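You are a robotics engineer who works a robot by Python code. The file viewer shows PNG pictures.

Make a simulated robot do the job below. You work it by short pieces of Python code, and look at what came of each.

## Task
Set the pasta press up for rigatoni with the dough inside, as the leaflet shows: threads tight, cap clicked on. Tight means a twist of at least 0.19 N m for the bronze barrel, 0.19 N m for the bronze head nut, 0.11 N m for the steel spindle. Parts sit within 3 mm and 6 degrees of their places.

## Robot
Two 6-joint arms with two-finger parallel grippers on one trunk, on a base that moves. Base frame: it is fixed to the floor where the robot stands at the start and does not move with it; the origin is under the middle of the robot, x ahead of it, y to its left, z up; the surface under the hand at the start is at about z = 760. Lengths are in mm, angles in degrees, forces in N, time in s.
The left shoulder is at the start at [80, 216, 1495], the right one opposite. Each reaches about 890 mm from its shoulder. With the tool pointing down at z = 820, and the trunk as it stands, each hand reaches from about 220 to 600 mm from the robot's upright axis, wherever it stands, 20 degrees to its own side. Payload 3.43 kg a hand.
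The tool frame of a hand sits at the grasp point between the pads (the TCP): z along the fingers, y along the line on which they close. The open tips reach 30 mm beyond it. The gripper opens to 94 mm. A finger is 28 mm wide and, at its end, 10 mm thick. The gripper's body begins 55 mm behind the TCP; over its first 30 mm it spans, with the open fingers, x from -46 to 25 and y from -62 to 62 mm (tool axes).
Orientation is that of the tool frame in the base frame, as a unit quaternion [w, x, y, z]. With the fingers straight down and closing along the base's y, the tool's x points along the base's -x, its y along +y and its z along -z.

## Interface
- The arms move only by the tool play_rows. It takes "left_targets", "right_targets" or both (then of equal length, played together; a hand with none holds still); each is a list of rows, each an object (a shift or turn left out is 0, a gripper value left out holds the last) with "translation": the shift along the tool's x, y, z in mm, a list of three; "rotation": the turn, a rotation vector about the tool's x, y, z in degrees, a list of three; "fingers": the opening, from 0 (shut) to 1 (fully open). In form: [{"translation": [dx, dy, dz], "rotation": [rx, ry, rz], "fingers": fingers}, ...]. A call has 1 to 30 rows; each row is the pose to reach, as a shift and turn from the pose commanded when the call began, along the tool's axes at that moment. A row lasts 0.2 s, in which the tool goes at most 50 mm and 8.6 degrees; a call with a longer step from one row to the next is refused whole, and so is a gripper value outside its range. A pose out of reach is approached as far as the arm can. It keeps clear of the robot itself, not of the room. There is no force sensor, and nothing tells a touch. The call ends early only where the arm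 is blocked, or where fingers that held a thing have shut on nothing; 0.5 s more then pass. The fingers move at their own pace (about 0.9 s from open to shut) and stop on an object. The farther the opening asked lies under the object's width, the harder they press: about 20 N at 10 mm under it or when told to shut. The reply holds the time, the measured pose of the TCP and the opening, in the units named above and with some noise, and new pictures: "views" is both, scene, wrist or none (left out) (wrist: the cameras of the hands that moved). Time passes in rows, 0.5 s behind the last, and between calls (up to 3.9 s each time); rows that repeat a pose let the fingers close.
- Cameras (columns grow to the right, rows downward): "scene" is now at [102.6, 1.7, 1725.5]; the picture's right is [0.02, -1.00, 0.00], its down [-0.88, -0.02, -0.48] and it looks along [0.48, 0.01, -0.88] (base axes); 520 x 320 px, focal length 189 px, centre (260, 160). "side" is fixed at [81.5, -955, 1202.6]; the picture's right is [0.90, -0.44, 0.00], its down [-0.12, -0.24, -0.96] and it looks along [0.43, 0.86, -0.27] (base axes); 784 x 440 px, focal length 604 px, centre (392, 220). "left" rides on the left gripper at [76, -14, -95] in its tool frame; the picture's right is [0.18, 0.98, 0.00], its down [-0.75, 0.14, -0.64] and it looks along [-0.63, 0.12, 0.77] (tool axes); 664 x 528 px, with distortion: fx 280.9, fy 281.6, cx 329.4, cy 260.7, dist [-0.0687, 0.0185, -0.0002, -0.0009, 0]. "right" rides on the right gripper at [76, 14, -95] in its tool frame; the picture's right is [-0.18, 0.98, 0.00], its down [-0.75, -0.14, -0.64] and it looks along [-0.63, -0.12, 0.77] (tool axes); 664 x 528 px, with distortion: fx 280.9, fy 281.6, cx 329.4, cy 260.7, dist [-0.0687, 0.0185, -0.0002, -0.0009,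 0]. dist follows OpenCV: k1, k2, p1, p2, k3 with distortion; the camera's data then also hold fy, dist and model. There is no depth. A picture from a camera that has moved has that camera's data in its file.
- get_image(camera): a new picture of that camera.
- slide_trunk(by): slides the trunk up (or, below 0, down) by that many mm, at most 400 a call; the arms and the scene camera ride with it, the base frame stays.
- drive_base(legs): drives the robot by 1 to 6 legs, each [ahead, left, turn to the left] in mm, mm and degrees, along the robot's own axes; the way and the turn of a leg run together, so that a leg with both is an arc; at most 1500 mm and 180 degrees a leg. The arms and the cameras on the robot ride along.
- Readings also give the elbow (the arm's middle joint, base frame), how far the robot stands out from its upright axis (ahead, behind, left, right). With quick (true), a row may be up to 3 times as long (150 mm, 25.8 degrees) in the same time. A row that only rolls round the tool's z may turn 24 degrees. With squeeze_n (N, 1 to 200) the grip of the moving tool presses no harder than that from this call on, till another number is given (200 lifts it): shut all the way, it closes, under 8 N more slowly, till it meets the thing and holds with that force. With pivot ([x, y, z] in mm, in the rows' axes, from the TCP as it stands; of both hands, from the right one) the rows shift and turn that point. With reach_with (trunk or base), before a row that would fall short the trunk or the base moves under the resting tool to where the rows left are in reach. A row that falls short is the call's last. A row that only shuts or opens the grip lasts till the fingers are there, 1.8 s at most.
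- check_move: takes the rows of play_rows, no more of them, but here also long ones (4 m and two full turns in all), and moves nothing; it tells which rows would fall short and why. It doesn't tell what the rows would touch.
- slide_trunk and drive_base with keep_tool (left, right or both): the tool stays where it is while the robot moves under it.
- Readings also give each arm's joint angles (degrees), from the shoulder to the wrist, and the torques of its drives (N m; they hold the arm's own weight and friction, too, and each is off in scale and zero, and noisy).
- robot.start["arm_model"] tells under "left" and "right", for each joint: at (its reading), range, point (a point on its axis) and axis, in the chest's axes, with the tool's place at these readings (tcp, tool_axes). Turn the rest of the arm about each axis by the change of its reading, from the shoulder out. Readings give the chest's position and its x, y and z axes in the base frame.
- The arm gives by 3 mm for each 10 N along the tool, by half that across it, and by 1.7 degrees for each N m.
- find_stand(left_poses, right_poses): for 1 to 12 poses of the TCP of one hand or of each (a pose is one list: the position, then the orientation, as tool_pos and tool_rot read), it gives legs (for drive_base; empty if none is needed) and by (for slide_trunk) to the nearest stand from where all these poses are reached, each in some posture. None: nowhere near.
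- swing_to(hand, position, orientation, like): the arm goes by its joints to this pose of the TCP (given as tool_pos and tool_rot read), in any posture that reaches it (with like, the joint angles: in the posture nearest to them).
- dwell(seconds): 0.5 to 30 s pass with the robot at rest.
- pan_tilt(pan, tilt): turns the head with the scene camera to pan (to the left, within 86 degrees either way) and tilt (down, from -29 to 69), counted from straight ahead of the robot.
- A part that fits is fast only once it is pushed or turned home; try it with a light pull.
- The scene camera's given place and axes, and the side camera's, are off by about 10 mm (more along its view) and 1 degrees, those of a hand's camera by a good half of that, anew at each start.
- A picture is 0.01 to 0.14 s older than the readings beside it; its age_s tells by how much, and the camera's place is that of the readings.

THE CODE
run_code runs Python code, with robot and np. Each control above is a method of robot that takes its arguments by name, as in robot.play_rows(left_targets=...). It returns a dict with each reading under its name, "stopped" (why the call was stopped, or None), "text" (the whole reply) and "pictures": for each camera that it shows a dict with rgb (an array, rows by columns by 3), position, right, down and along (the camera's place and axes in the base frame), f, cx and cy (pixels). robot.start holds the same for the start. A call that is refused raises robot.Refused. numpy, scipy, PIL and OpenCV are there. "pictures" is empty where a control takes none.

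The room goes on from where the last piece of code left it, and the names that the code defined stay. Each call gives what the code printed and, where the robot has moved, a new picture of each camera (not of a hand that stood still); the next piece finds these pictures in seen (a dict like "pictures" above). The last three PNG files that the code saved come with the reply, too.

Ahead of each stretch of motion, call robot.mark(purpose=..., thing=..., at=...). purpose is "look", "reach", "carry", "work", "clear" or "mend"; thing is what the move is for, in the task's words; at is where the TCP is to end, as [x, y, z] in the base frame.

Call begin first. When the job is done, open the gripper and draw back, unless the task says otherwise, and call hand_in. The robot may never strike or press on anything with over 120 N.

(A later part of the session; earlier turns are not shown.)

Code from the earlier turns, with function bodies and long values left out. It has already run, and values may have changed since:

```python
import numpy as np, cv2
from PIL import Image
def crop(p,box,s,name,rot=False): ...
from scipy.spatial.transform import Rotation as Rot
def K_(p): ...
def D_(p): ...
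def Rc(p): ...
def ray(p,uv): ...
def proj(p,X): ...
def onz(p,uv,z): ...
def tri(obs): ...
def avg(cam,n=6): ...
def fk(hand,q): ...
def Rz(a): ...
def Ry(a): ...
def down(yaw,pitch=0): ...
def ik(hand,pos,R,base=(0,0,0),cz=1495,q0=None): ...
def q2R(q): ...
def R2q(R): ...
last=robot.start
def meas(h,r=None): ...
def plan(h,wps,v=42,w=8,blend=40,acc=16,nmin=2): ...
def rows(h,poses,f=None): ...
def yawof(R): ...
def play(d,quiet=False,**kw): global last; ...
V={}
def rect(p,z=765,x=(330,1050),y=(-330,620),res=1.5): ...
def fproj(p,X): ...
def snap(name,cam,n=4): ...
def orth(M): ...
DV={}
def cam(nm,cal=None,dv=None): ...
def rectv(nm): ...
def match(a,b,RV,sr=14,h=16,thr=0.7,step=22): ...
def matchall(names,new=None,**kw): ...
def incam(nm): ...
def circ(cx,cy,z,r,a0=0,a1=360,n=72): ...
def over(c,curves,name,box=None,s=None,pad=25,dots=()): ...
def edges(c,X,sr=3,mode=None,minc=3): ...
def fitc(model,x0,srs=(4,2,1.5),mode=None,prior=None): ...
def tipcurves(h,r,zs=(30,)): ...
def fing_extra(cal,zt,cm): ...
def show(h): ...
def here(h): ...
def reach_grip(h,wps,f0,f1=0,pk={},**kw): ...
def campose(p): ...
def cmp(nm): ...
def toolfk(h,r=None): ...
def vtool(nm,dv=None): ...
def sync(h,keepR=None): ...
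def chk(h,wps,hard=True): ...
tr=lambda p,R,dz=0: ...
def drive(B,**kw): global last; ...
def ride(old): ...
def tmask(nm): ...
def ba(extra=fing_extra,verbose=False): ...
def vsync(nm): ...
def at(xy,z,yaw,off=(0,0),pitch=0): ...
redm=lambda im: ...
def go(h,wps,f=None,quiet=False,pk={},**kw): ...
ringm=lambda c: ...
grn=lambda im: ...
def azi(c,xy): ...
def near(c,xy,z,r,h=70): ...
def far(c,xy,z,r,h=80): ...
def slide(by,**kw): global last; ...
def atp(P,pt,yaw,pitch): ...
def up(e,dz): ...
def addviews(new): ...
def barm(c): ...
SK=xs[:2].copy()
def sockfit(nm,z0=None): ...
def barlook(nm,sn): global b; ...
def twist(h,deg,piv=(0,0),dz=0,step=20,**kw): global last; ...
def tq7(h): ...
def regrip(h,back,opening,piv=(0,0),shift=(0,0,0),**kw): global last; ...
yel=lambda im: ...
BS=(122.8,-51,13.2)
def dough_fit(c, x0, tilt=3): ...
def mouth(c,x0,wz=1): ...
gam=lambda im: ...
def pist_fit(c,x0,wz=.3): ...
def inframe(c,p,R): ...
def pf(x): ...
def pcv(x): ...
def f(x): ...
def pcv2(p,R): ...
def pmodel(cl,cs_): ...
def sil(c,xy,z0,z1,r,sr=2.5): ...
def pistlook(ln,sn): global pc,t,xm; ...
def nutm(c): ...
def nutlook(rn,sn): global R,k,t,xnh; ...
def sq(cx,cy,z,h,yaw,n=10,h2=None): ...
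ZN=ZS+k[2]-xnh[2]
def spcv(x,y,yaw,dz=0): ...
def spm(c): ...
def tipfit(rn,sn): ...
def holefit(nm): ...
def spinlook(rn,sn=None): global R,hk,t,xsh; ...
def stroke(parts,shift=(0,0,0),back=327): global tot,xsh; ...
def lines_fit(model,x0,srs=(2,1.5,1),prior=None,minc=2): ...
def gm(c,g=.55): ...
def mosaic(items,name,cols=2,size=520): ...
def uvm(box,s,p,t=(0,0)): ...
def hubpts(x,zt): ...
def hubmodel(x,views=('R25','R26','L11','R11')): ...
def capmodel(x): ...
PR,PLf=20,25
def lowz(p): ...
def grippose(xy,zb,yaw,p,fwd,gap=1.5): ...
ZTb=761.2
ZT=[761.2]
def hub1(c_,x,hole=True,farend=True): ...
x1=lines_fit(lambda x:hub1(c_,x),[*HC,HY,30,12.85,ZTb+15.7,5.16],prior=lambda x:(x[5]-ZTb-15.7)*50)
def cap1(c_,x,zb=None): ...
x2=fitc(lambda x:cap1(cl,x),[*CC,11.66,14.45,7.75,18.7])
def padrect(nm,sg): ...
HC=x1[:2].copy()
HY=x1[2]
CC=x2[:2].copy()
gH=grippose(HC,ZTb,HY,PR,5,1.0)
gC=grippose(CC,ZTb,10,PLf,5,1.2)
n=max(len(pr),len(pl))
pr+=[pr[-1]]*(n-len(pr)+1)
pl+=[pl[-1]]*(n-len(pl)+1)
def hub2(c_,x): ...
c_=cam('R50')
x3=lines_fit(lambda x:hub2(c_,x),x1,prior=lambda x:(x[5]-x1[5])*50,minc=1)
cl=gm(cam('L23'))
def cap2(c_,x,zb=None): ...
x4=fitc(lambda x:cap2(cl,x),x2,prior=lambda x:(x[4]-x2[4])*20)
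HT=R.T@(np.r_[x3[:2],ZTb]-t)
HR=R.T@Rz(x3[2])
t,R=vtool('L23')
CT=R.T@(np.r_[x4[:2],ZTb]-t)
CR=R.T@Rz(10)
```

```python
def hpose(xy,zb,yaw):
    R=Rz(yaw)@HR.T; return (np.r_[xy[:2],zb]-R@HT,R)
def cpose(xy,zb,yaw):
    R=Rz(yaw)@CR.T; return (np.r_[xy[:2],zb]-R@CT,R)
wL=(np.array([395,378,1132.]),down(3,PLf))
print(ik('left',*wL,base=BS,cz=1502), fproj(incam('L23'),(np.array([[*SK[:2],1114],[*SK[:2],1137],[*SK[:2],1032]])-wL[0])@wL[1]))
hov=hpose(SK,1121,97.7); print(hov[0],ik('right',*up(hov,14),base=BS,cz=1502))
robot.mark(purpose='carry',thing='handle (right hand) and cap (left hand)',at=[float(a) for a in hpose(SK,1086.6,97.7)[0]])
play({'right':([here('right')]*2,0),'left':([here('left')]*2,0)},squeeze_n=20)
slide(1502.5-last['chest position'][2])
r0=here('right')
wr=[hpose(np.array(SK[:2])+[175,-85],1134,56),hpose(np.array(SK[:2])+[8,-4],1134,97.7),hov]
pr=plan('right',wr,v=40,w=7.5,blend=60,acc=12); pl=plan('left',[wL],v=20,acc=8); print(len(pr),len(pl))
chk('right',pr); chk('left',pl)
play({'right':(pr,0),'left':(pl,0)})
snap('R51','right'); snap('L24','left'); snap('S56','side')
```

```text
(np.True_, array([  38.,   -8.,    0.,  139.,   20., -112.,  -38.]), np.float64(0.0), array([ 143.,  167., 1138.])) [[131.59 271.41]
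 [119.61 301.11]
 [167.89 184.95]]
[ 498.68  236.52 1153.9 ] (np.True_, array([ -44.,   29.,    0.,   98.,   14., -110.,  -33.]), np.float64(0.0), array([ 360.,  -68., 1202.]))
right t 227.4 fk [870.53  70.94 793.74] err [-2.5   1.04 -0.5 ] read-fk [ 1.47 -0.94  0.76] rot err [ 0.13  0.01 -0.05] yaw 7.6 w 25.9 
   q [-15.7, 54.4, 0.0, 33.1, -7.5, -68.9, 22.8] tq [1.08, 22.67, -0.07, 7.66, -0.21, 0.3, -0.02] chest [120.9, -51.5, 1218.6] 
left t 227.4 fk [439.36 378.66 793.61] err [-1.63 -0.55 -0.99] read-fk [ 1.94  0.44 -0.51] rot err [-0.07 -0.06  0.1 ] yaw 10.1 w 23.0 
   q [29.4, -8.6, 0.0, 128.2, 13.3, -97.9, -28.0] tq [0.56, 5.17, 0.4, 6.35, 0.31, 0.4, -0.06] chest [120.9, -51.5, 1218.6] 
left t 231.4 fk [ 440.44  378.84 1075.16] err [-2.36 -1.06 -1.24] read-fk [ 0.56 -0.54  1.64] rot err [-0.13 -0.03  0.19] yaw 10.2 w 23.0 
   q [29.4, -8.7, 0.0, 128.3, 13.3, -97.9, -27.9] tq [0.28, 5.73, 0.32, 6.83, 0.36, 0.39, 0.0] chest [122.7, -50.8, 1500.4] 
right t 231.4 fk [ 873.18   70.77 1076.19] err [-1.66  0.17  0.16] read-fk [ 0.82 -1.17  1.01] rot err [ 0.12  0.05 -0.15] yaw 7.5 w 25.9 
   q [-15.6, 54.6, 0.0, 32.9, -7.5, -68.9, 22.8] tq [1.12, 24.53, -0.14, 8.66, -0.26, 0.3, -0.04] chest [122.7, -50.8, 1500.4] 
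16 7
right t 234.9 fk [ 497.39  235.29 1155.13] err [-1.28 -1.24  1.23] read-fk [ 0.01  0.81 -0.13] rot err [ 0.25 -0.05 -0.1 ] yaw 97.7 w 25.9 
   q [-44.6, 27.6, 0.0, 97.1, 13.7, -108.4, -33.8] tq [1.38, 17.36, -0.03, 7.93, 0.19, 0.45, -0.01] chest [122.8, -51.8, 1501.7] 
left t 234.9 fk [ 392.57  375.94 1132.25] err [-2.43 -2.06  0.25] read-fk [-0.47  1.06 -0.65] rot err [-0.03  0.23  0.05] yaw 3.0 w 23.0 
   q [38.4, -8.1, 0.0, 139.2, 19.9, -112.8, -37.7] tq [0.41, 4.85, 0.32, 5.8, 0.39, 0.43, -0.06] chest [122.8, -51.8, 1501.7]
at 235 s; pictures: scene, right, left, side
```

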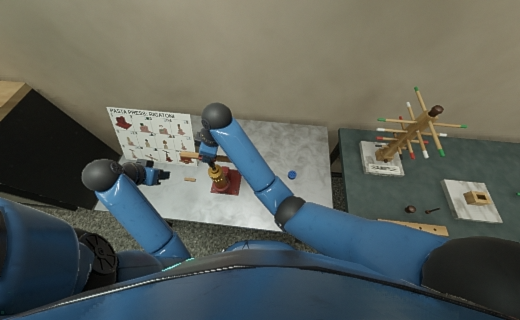

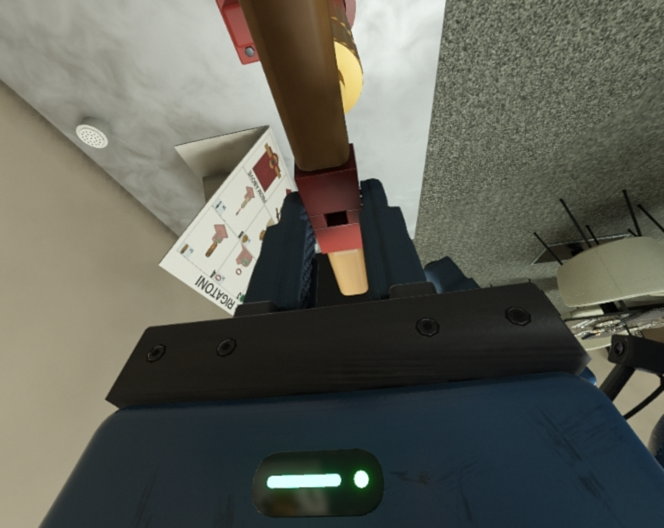

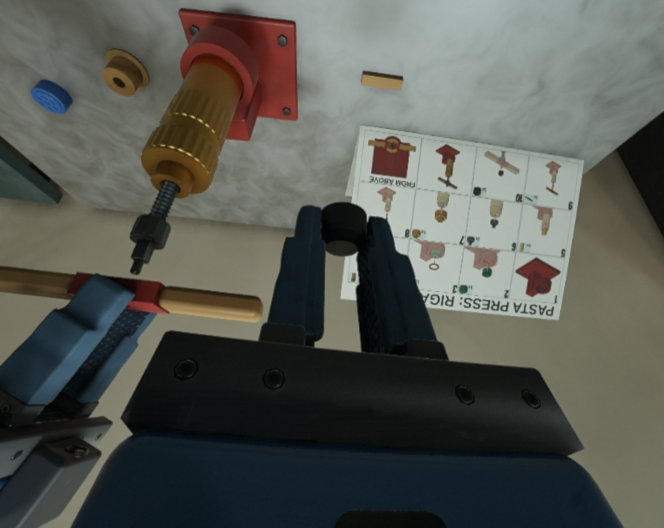

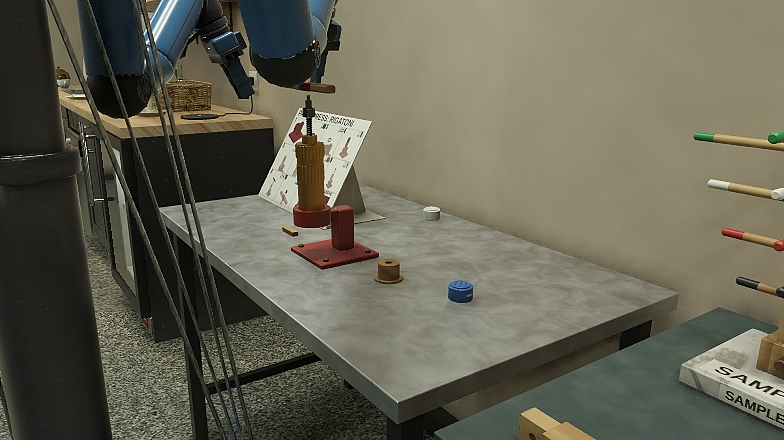

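```python
addviews(['R51','L24'])
t,R=vtool('R51'); hb=t+R@HT; HRw=R@HR; print('tool',t,'hub bottom',hb,'euler',Rot.from_matrix(HRw).as_euler('ZYX',degrees=True), 'left',vtool('L24')[0])
# in-hand change
def flow(a,b,box):
    A=cv2.cvtColor(V[a]['rgb'],cv2.COLOR_RGB2GRAY).astype(np.float32)[box[1]:box[3],box[0]:box[2]]; B_=cv2.cvtColor(V[b]['rgb'],cv2.COLOR_RGB2GRAY).astype(np.float32)[box[1]:box[3],box[0]:box[2]]
    return cv2.phaseCorrelate(A,B_,cv2.createHanningWindow(A.shape[::-1],cv2.CV_32F))
c_=inframe(incam('R51'),HT,HR)
x5=lines_fit(lambda x:hub2(c_,x),[0,0,0,30.13,12.98,15.7,5.24],prior=lambda x:(x[5]-15.7)*50,minc=1)
def hubcurves(p,Rr):
    return [k@Rr.T+p for k in (sq(0,0,0,30,0,20,12.9),sq(0,0,15.7,30,0,20,12.9),sq(0,0,0,5.2,0))]
def spcurves(xy):
    return [np.concatenate([circ(*xy,1086.6,12.5),circ(*xy,1114,3.3,n=20),sq(*xy,1103,4.8,7.7,6),sq(*xy,1086.6,4.8,7.7,6)])]
over(gm(cam('L24')),hubcurves(hb,HRw)+spcurves(SK[:2]),'a.png',box=(55,195,185,325))
over(gm(cam('S56'),.7),hubcurves(hb,HRw)+spcurves(SK[:2]),'b.png',box=(280,70,345,150))
crop(gm(V['L24']),(110,130,230,290),7,'c.png')
```

```text
{'R51': 320, 'L24': 461}
left [ 4.4  -6.41  1.25  0.45 -0.19 -0.01] +- [0.32 0.32 0.59 0.03 0.04 0.03]
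right [-2.91 -3.44 -4.72 -0.38 -0.21 -0.36] +- [0.21 0.19 0.55 0.03 0.03 0.03]
zt 761.1533078274094 0.5874924012115841
L24 [ 0.08  0.79 -0.08  0.02 -0.05  0.03]
R51 [-0.28  0.34  0.09 -0.03  0.03  0.07]
tool [ 497.4   235.67 1155.66] hub bottom [ 496.4   241.59 1122.79] euler [97.63 -0.31 -0.1 ] left [ 392.36  376.25 1131.9 ]
lines [-0.09  0.02  0.22 30.17 12.79 15.7   5.3 ] med 0.10 [12, 12, 12, 12, 12, 12, 12, 12]
a.png box (55, 195, 185, 325) scale 7
b.png box (280, 70, 345, 150) scale 12
at 235 s; pictures: a.png, b.png, c.png
```

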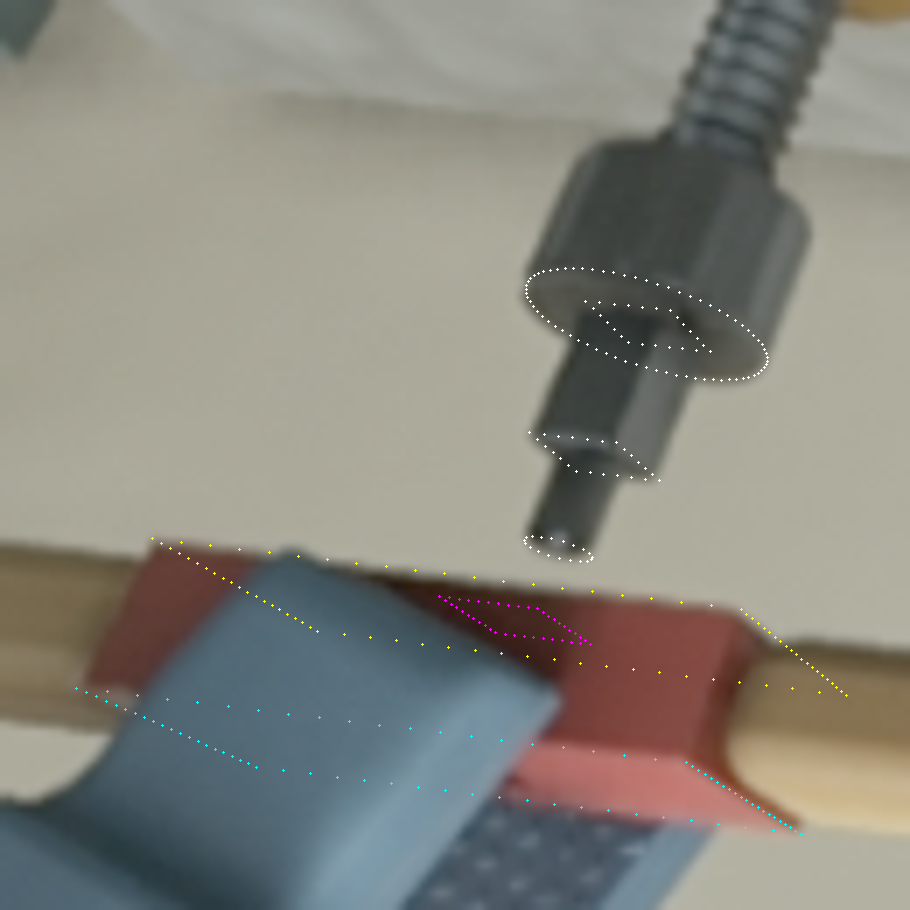

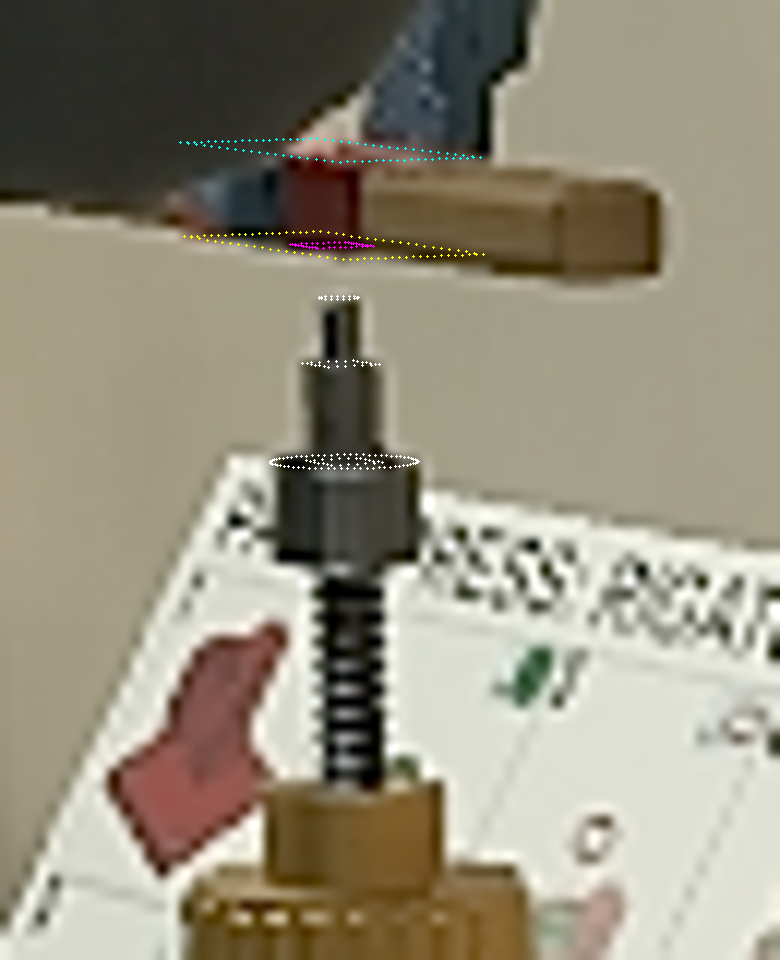

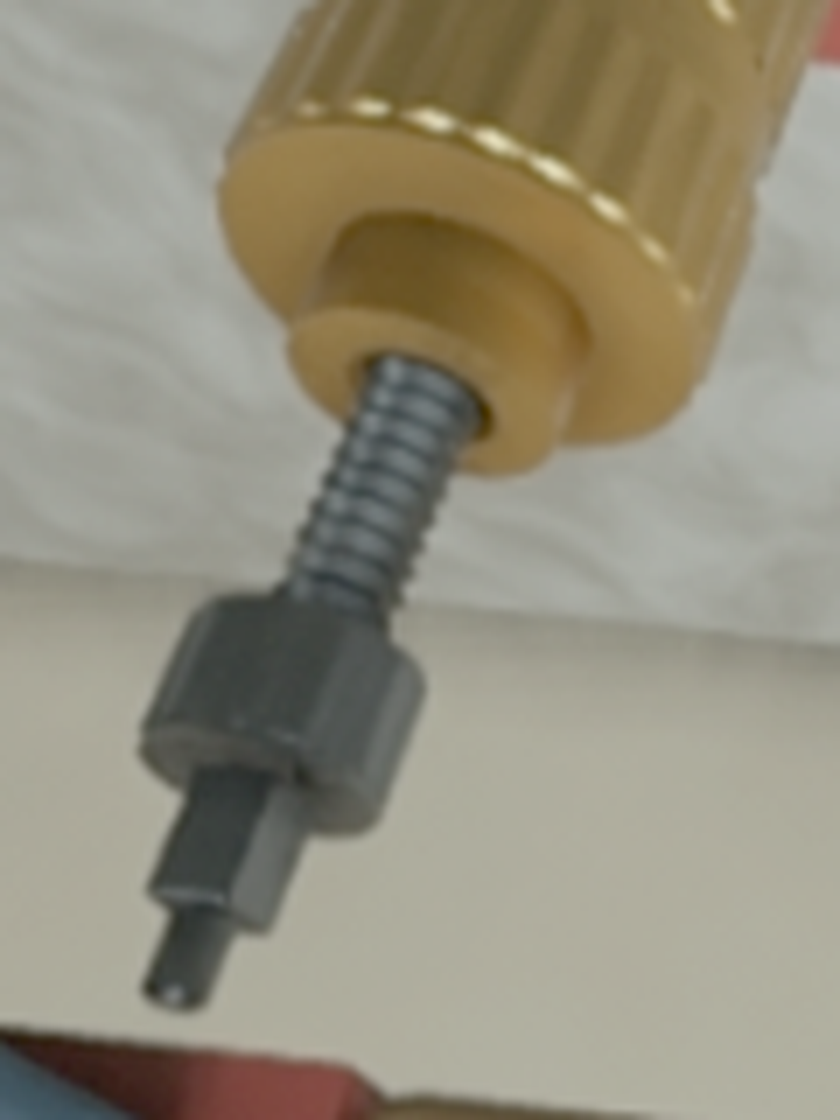

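```python
def hubL(c_,p,Rr):
    P=lambda a,b,z: Rr@[a,b,z]+p
    L,W,H=30.0,12.9,15.7
    return [(c_,a,b) for a,b in [(P(-L,W,0),P(-L,W,H)),(P(L,W,0),P(L,W,H)),(P(-L,W,0),P(-20,W,0)),(P(0,W,0),P(L,W,0)),(P(16,W,H),P(L,W,H)),(P(L,W,H),P(L,-W,H)),(P(22,-W,H),P(L,-W,H))]]
def sqL(c_,x):
    P=lambda a,b,z: Rz(x[2])@[a*x[3],b*x[3],0]+[x[0],x[1],z]
    return [(c_,P(-1,-1,1092),P(-1,-1,1102)),(c_,P(-1,1,1089),P(-1,1,1102)),(c_,P(1,1,1091),P(1,1,1102))]
def measure_handle(rn,ln,sn,sqfit=True):
    t,R=vtool(rn); hb=t+R@HT; HRw=R@HR; cl=cam(ln); cr=cam(rn)
    a=np.radians(azi(cl,SK)); v=np.array([np.cos(a),np.sin(a)]); n=np.array([-v[1],v[0]])
    ci=inframe(incam(rn),HT,HR)
    lines_fit(lambda x:hub2(ci,x),[0,0,0,30.13,12.98,15.7,5.24],prior=lambda x:(x[5]-15.7)*50,minc=1)
    xa=lines_fit(lambda x:hubL(cl,x,HRw),hb,prior=lambda x:(x[:2]-hb[:2])@v*30)
    print('hub (right kin)',hb,'in left view: lateral',(xa[:2]-SK[:2])@n,'z',xa[2],'n',n)
    print('spindle lateral in left view: collar',sil(cl,SK,1073,1085,12.5),'pin',sil(cl,SK,1106,1111,3.1),'nut',sil(cl,SK,992,1012,30))
    if sqfit:
        xs=lines_fit(lambda x:sqL(cl,x),[*SK[:2],7.7,4.8],prior=lambda x:(x[:2]-SK[:2])@v*30); print('square lateral',(xs[:2]-SK[:2])@n)
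    a=round(azi(cr,SK))
    xn=fitc(lambda x:[(cr,x[0],x[1],ZN-16.7,x[2],a-125,a-55),(cr,x[0],x[1],ZN,x[3],a-105,a-65)],[*SK[:2],29.5,16],srs=(2,1.5,1),prior=lambda x:[(x[1]-SK[1])*2,(x[3]-16)*20,(x[2]-29.5)*.5])
    return hb,xa,xn
hb,xa,xn=measure_handle('R51','L24','S56')
over('R51',[circ(*SK[:2],ZN-16.7,29.5),circ(*SK[:2],ZN,16),circ(*SK[:2],1086.6,12.5),circ(*SK[:2],ZN-16.7,16)],'a.png',box=(290,0,390,170))
cl=cam('L24')
xnl=fitc(lambda x:[near(cl,x[:2],x[2],x[3],120),near(cl,x[:2],x[2]-16.7,x[3],75),(cl,x[0],x[1],x[2]-16.7,x[4],round(azi(cl,SK))+85,round(azi(cl,SK))+130),(cl,x[0],x[1],x[2]-16.7,x[4],round(azi(cl,SK))-130,round(azi(cl,SK))-85)],[*SK[:2],ZN,16,29.5],srs=(2,1.5,1),prior=lambda x:(x[2]-ZN)*5)
```

```text
lines [-0.09  0.02  0.22 30.17 12.79 15.7   5.3 ] med 0.10 [12, 12, 12, 12, 12, 12, 12, 12]
lines [ 496.4   241.58 1122.75] med 0.17 [11, 12, 12, 12, 12, 12, 8]
hub (right kin) [ 496.4   241.59 1122.79] in left view: lateral 1.1533350539634302 z 1122.7509839729673 n [-0.44 -0.9 ]
spindle lateral in left view: collar [ 0.39 12.82] pin [0.25 3.28] nut [ 0.26 30.4 ]
lines [497.56 242.09   7.95   4.63] med 0.07 [12, 12, 12]
square lateral 0.18411298253888309
fit [497.75 242.15  29.15  16.  ] med res 0.07 n [13, 6]
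a.png box (290, 0, 390, 170) scale 5
fit [ 497.4   242.12 1031.79   15.72   29.33] med res 0.20 n [41, 30, 9, 9]
at 235 s; pictures: a.png
```

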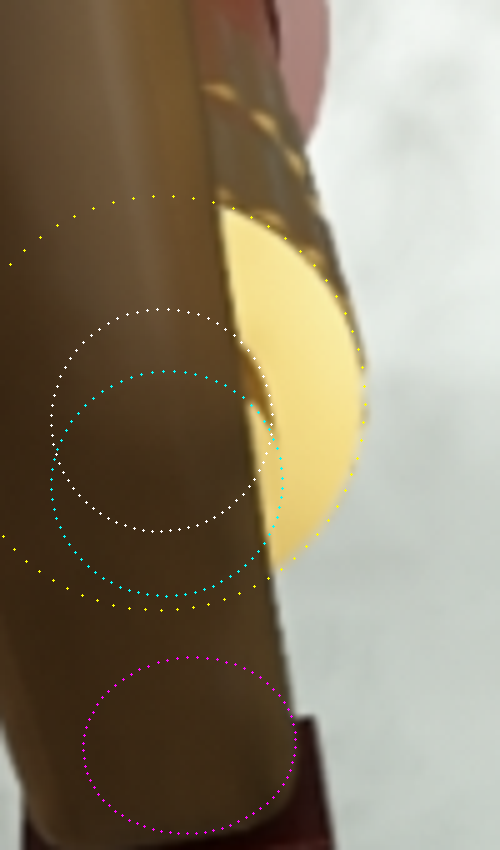

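```python
SP=np.array([497.6,242.08])
r0=here('right'); d=np.r_[SP-hb[:2],0]
go('right',[(r0[0]+d+[0,0,-6],r0[1]),(r0[0]+d+[0,0,1105.6-hb[2]],r0[1])],0,pk=dict(v=5,acc=3,blend=3))
snap('R52','right'); snap('L25','left'); snap('S57','side')
addviews(['R52','L25'])
hb,xa,xn=measure_handle('R52','L25','S57',sqfit=False)
t,R=vtool('R52'); print(Rot.from_matrix(R@HR).as_euler('ZYX',degrees=True))
over(gm(cam('L25')),hubcurves(hb,R@HR)+spcurves(SP),'a.png',box=(55,195,185,325))
crop(gm(V['R52']),(290,150,380,260),8,'b.png')
```

```text
right t 236.5 fk [ 499.14  236.21 1139.24] err [-0.74 -0.81  2.53] read-fk [-1.54 -1.01  0.26] rot err [ 0.39 -0.16 -0.17] yaw 97.7 w 25.9 
   q [-44.5, 26.6, 0.0, 95.6, 13.5, -105.8, -34.5] tq [0.57, 16.77, -0.08, 7.92, 0.15, 0.28, 0.02] chest [122.9, -51.7, 1501.6] 
{'R52': 471, 'L25': 637}
left [ 4.43 -6.38  1.33  0.44 -0.19 -0.02] +- [0.31 0.31 0.57 0.03 0.04 0.03]
right [-2.9  -3.46 -4.64 -0.38 -0.21 -0.36] +- [0.21 0.18 0.53 0.02 0.03 0.03]
zt 761.0930777535299 0.5736833523483018
L25 [ 0.06  0.63 -0.03  0.04 -0.05  0.03]
R52 [ 0.29  0.48 -0.43 -0.03  0.03  0.04]
lines [-0.18 -0.    0.15 30.15 12.77 15.7   5.29] med 0.10 [11, 12, 12, 12, 12, 12, 12, 12]
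lines [ 497.66  241.94 1105.7 ] med 0.15 [12, 11, 12, 11, 12, 12, 10]
hub (right kin) [ 497.67  241.95 1106.13] in left view: lateral 0.26773287222012887 z 1105.6958862248578 n [-0.44 -0.9 ]
spindle lateral in left view: collar [ 0.54 12.82] pin [-0.76  2.48] nut [ 0.32 30.41]
fit [497.93 242.1   29.29  16.  ] med res 0.13 n [14, 4]
[97.6  -0.35 -0.09]
a.png box (55, 195, 185, 325) scale 7
at 236 s; pictures: scene, right, side, a.png, b.png
```

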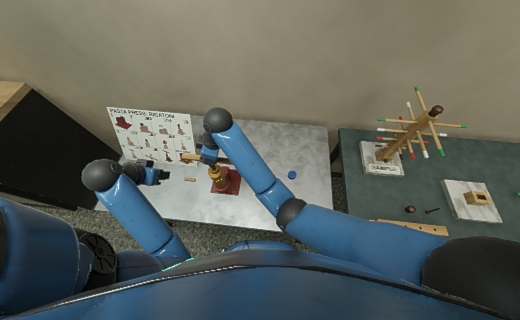

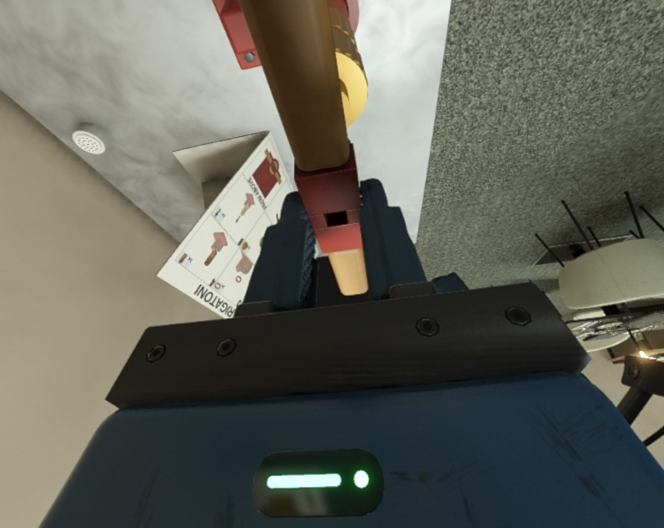

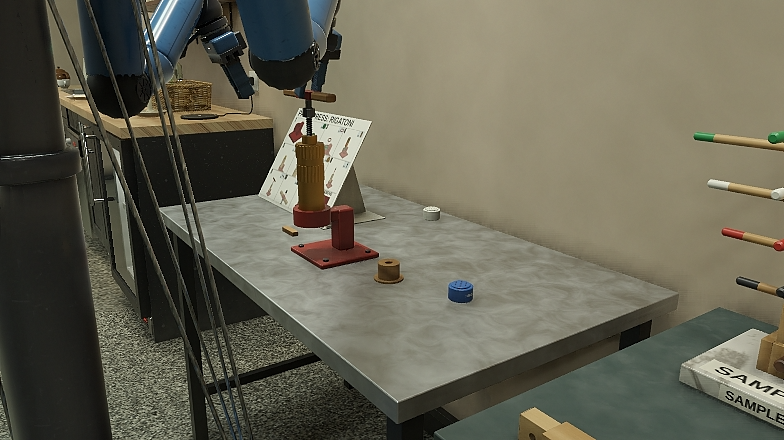

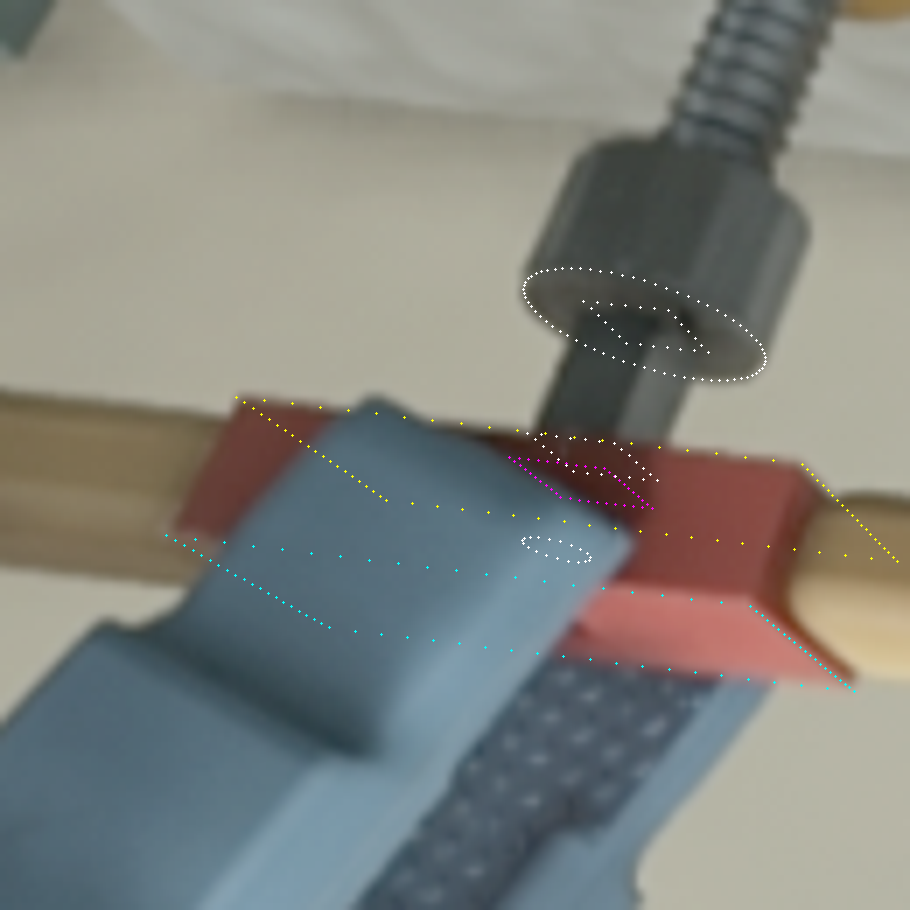

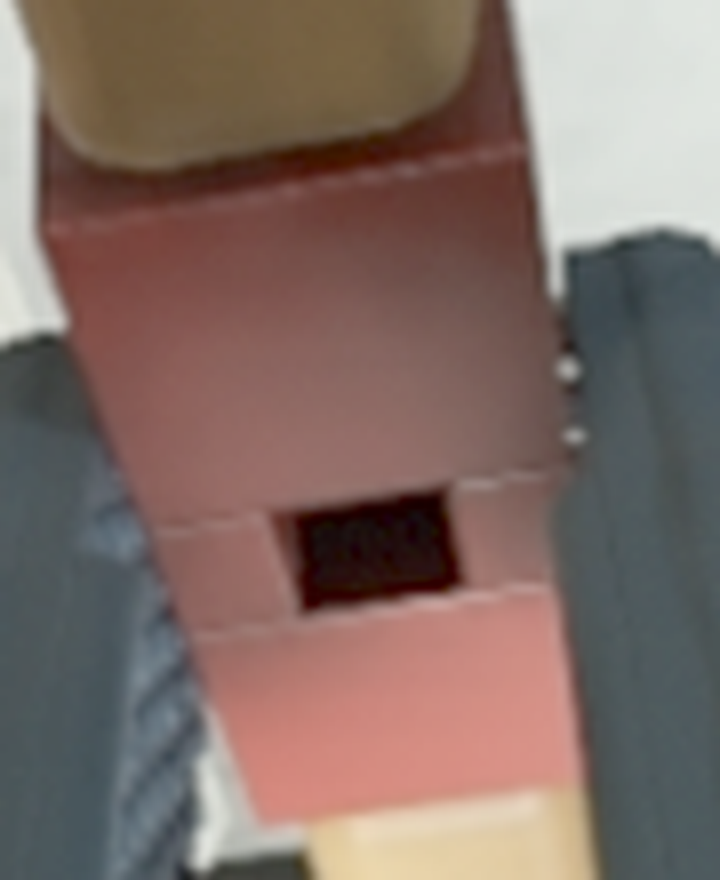

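```python
r0=here('right'); z0=toolfk('right')[0][2]
go('right',[(r0[0]+[0.1,-0.1,-8],r0[1])],0,pk=dict(v=2.5,acc=2))
dz=z0-toolfk('right')[0][2]; print('went down',dz)
if dz>6.5:
    go('right',[(r0[0]+[0.1,-0.1,-20],r0[1])],0,pk=dict(v=4,acc=2.5))
    print('went down',z0-toolfk('right')[0][2])
snap('R53','right'); snap('L26','left'); snap('S58','side')
DV['L26']=np.zeros(6); V['L26']['T2']=vtool('L25')
addviews(['R53'])
t,R=vtool('R53'); hb=t+R@HT; print(hb)
over(gm(cam('L26')),hubcurves(hb,R@HR)+spcurves(SP),'a.png',box=(65,175,205,315))
crop(gm(V['R53']),(290,150,380,260),8,'b.png')
```

```text
right t 237.6 fk [ 498.95  236.38 1131.6 ] err [-1.03 -0.53  2.9 ] read-fk [-0.45 -0.38  1.1 ] rot err [ 0.   -0.02 -0.24] yaw 97.6 w 25.9 
   q [-44.6, 26.3, 0.0, 94.7, 13.3, -105.0, -34.6] tq [0.08, 16.93, -0.01, 7.62, 0.38, 0.04, 0.02] chest [123.2, -51.7, 1501.6] 
went down 7.634790115256465
right t 238.8 fk [ 498.9   236.36 1120.81] err [-1.07 -0.56  4.11] read-fk [-0.2  -0.46  0.49] rot err [ 0.05 -0.08 -0.15] yaw 97.7 w 25.9 
   q [-44.6, 25.6, 0.0, 93.7, 13.2, -103.3, -35.1] tq [0.15, 14.32, -0.06, 6.36, 0.42, -0.04, -0.04] chest [123.0, -51.9, 1501.7] 
went down 18.42806448303554
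{'R53': 557}
left [ 4.42 -6.36  1.34  0.44 -0.19 -0.02] +- [0.31 0.31 0.56 0.03 0.04 0.03]
right [-2.9  -3.44 -4.62 -0.38 -0.21 -0.36] +- [0.2  0.18 0.52 0.02 0.03 0.03]
zt 761.0858055418055 0.5662955089704736
R53 [-0.54 -0.12 -0.31 -0.01  0.03 -0.  ]
[ 497.26  242.01 1087.42]
a.png box (65, 175, 205, 315) scale 7
at 239 s; pictures: scene, right, side, a.png, b.png
```

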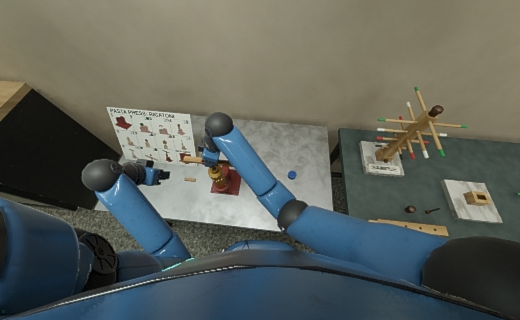

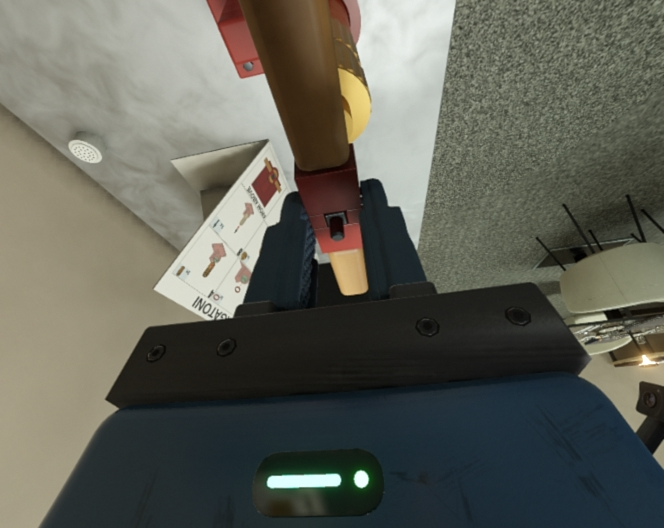

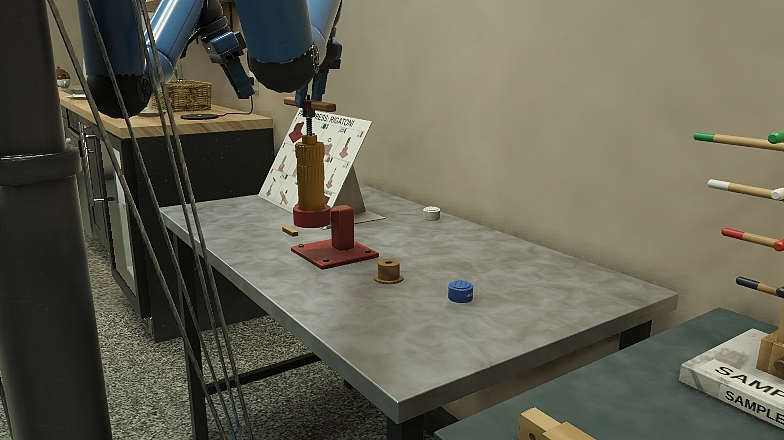

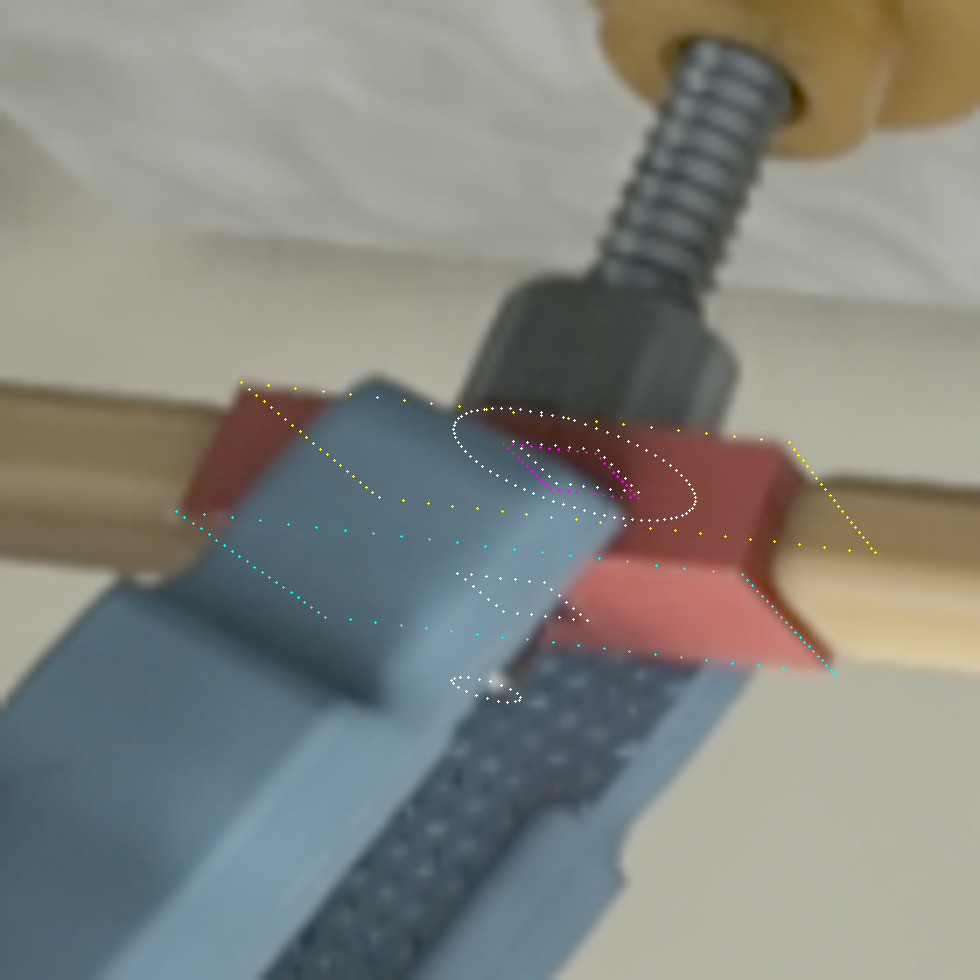

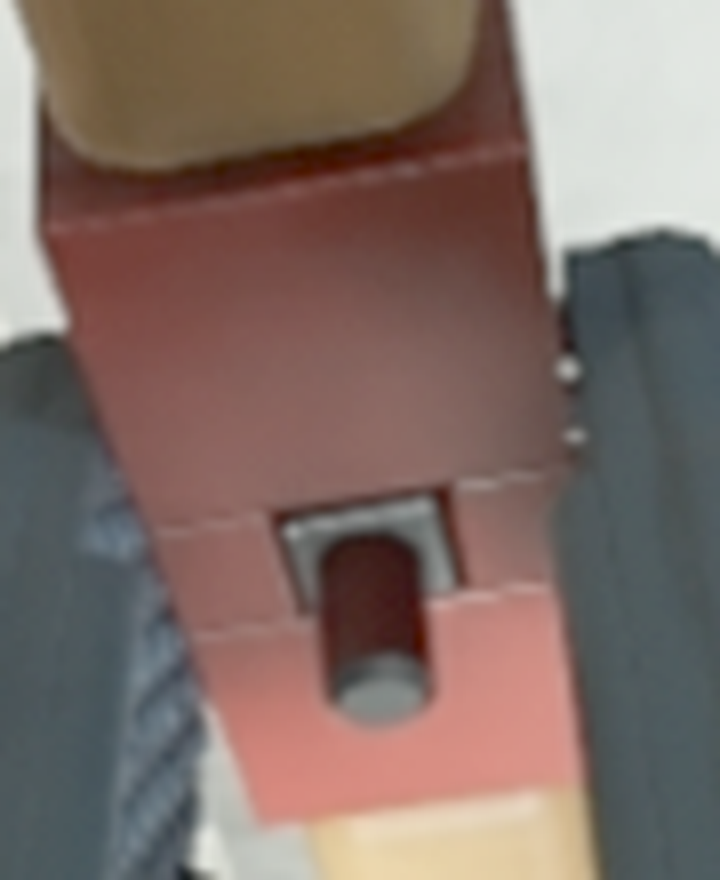

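```python
cr=cam('R53')
xp=fitc(lambda x:[far(cr,x[:2],x[2],x[3],100)],[*SP,1114,3.2],srs=(2,1.5,1),prior=lambda x:(x[1]-hb[1])*10)
r0=here('right'); ax=np.array([np.cos(np.radians(97.7)),np.sin(np.radians(97.7)),0])
wr=[(r0[0]+[0,0,30]-ax*15,r0[1]),(np.r_[(r0[0]-ax*150)[:2],1152],down(97.7,33))]
pr=plan('right',wr,v=35,acc=12,blend=20); chk('right',pr)
hovC=cpose(SP,1119.5,9)
wl=[cpose(SP+[-55,70],1120,14),cpose(SP+[-8,10],1123,9),hovC]
pl=plan('left',wl,v=28,acc=9,blend=30); chk('left',pl); print(len(pr),len(pl),hovC[0])
robot.mark(purpose='clear',thing='handle',at=[float(a) for a in wr[-1][0]])
play({'right':([r0]+pr,50)})
robot.mark(purpose='carry',thing='cap',at=[float(a) for a in cpose(SP,1103,9)[0]])
play({'left':(pl,0)})
snap('R54','right'); snap('L27','left'); snap('S59','side')
```

```text
fit [ 497.37  242.01 1113.58    3.27] med res 0.15 n [40]
left hand would fall short: row 9, 10 (row 9: the arm would meet the other arm; short by 10.0 mm and 0.0 degrees; no clear posture reaches the last pose from here; it does with the base -71.0 mm ahead and -71.0 to the left; it does with the tool turned by [-13.0, -2.0, -6.0] degrees about the base axes; with reach_with the robot looks for a place from which the rows are in reach)
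Traceback (most recent call last):
  File "code102", line 8, in <module>
    pl=plan('left',wl,v=28,acc=9,blend=30); chk('left',pl); print(len(pr),len(pl),hovC[0])
                                            ~~~^^^^^^^^^^^
  File "code20", line 9, in chk
    if hard: raise RuntimeError('out of reach')
             ^^^^^^^^^^^^^^^^^^^^^^^^^^^^^^^^^^
RuntimeError: out of reach
at 239 s; pictures: scene, side
```

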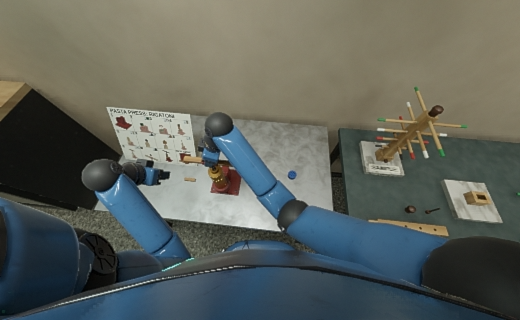

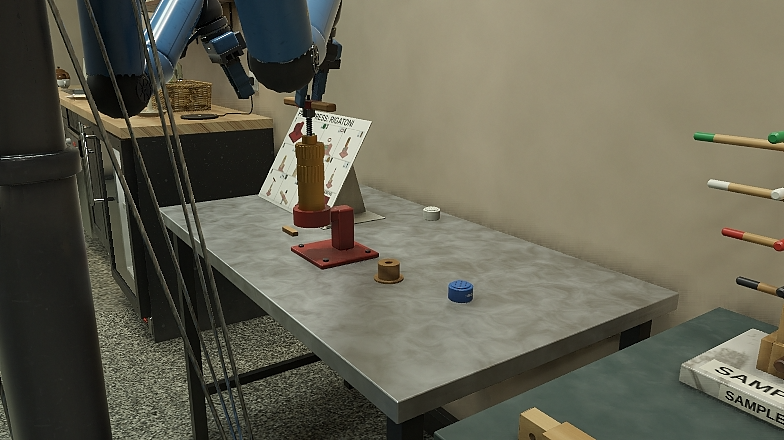

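```python
robot.mark(purpose='clear',thing='handle',at=[float(a) for a in wr[-1][0]])
play({'right':([r0]+pr,50)})
chk('left',pl)
robot.mark(purpose='carry',thing='cap',at=[float(a) for a in cpose(SP,1103,9)[0]])
play({'left':(pl,0)})
snap('R54','right'); snap('L27','left'); snap('S59','side')
```

```text
right t 241.6 fk [ 518.34   86.34 1153.7 ] err [-1.73 -1.93  1.7 ] read-fk [0.36 0.26 0.9 ] rot err [ 0.08  0.23 -0.19] yaw 97.5 w 49.9 
   q [-24.5, 8.9, 0.0, 121.3, 30.2, -109.5, -44.3] tq [0.71, 11.06, -0.12, 6.63, 0.24, 0.28, 0.0] chest [122.7, -52.1, 1501.7] 
left t 244.1 fk [ 490.52  239.32 1152.34] err [-1.7  -2.44  0.51] read-fk [-0.32  0.88  0.46] rot err [-0.13 -0.1   0.16] yaw 9.3 w 23.0 
   q [-2.0, -4.5, 0.0, 140.0, 1.0, -110.3, -1.2] tq [0.13, 5.47, 0.27, 5.4, 0.07, 0.61, -0.02] chest [122.8, -51.9, 1501.6]
at 244 s; pictures: scene, right, left, side
```

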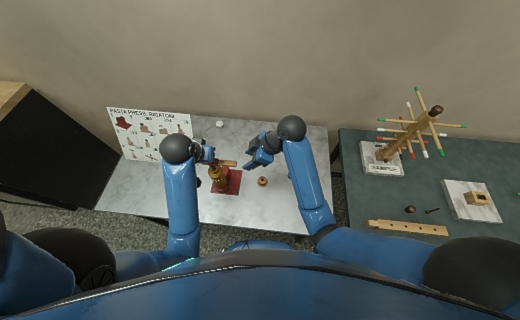

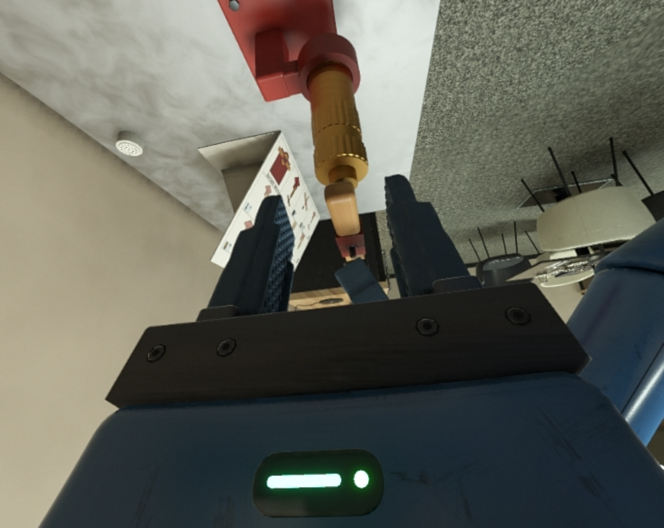

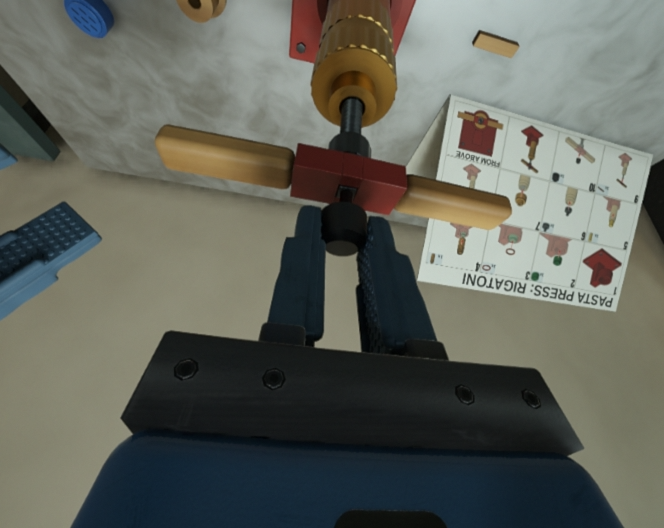

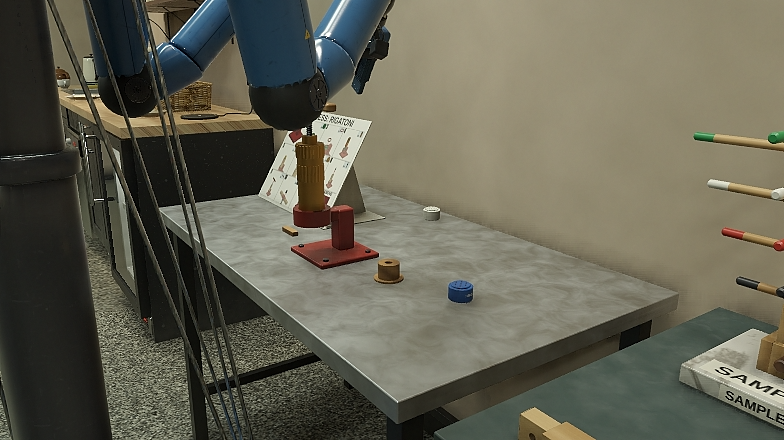

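```python
addviews(['R54','L27'])
def capcurves(p,Rr):
    return [k@Rr.T+p for k in (circ(0,0,0,11.9),circ(0,0,14.8,11.9),circ(0,0,18.8,7.92))]
def hubL2(c_,x):
    P=lambda a,b,z: Rz(x[3])@[a,b,0]+[x[0],x[1],x[2]+z]
    L,W,H=30.05,12.9,15.7
    return [(c_,a,b) for a,b in [(P(-L,W,0),P(-L,W,H)),(P(L,W,0),P(L,W,H)),(P(-L,W,0),P(-14,W,0)),(P(14,W,0),P(L,W,0)),(P(-L,W,H),P(L,W,H)),(P(L,W,H),P(L,-W,H)),(P(-L,W,H),P(-L,-W,H)),(P(16,-W,H),P(L,-W,H)),(P(-16,-W,H),P(-L,-W,H))]]
def measure_cap(ln,rn):
    t,R=vtool(ln); cb=t+R@CT; Rw=R@CR; print('cap bottom',cb,Rot.from_matrix(Rw).as_euler('ZYX',degrees=True))
    ci=gm(inframe(incam(ln),CT,CR))
    fitc(lambda x:[near(ci,x[:2],0,11.91,65),far(ci,x[2:4],18.8,7.92,50)],[0,0,0,0],srs=(2,1.5,1))
    cl=gm(cam(ln)); cr=gm(cam(rn),.45)
    xh=lines_fit(lambda x:hubL2(cl,x),[*SP,1087,97.7])
    print('left view: pin',sil(cl,SP,1104.5,1108,3.1),'collar',sil(cl,SP,1071,1076,12.7),' right view: pin',sil(cr,SP,1105,1111,3.1,1.5),'nut',sil(cr,SP,992,1012,30.3))
    over(cl,capcurves(cb,Rw)+spcurves(SP)+[np.concatenate(hubcurves(xh[:3],Rz(xh[3]))[:2])],'a.png',box=(285,125,415,265))
    over(cr,capcurves(cb,Rw)+spcurves(SP),'b.png',box=(320,225,390,295))
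    crop(cr,(320,225,390,295),12,'c.png')
    return cb,xh
cb,xh_=measure_cap('L27','R54')
```

```text
{'R54': 677, 'L27': 441}
left [ 4.41 -6.26  1.39  0.43 -0.19 -0.02] +- [0.3  0.3  0.53 0.03 0.03 0.03]
right [-2.87 -3.45 -4.53 -0.38 -0.2  -0.36] +- [0.2  0.18 0.49 0.02 0.03 0.03]
zt 761.015778618132 0.535923478790657
L27 [-0.13  0.78  0.22  0.06 -0.07  0.01]
R54 [-0.62  0.4  -0.48  0.07  0.    0.06]
cap bottom [ 495.54  240.58 1120.49] [ 9.12 -0.2  -0.09]
fit [-0.11  0.27 -0.43  0.07] med res 0.10 n [26, 20]
lines [ 498.41  242.2  1086.41   97.63] med 0.19 [11, 12, 12, 12, 7, 12, 12, 12, 12]
left view: pin [-0.01  3.22] collar [-0.19 12.98]  right view: pin [-0.2  2.8] nut [ 0.11 30.07]
a.png box (285, 125, 415, 265) scale 7
b.png box (320, 225, 390, 295) scale 14
at 244 s; pictures: a.png, b.png, c.png
```

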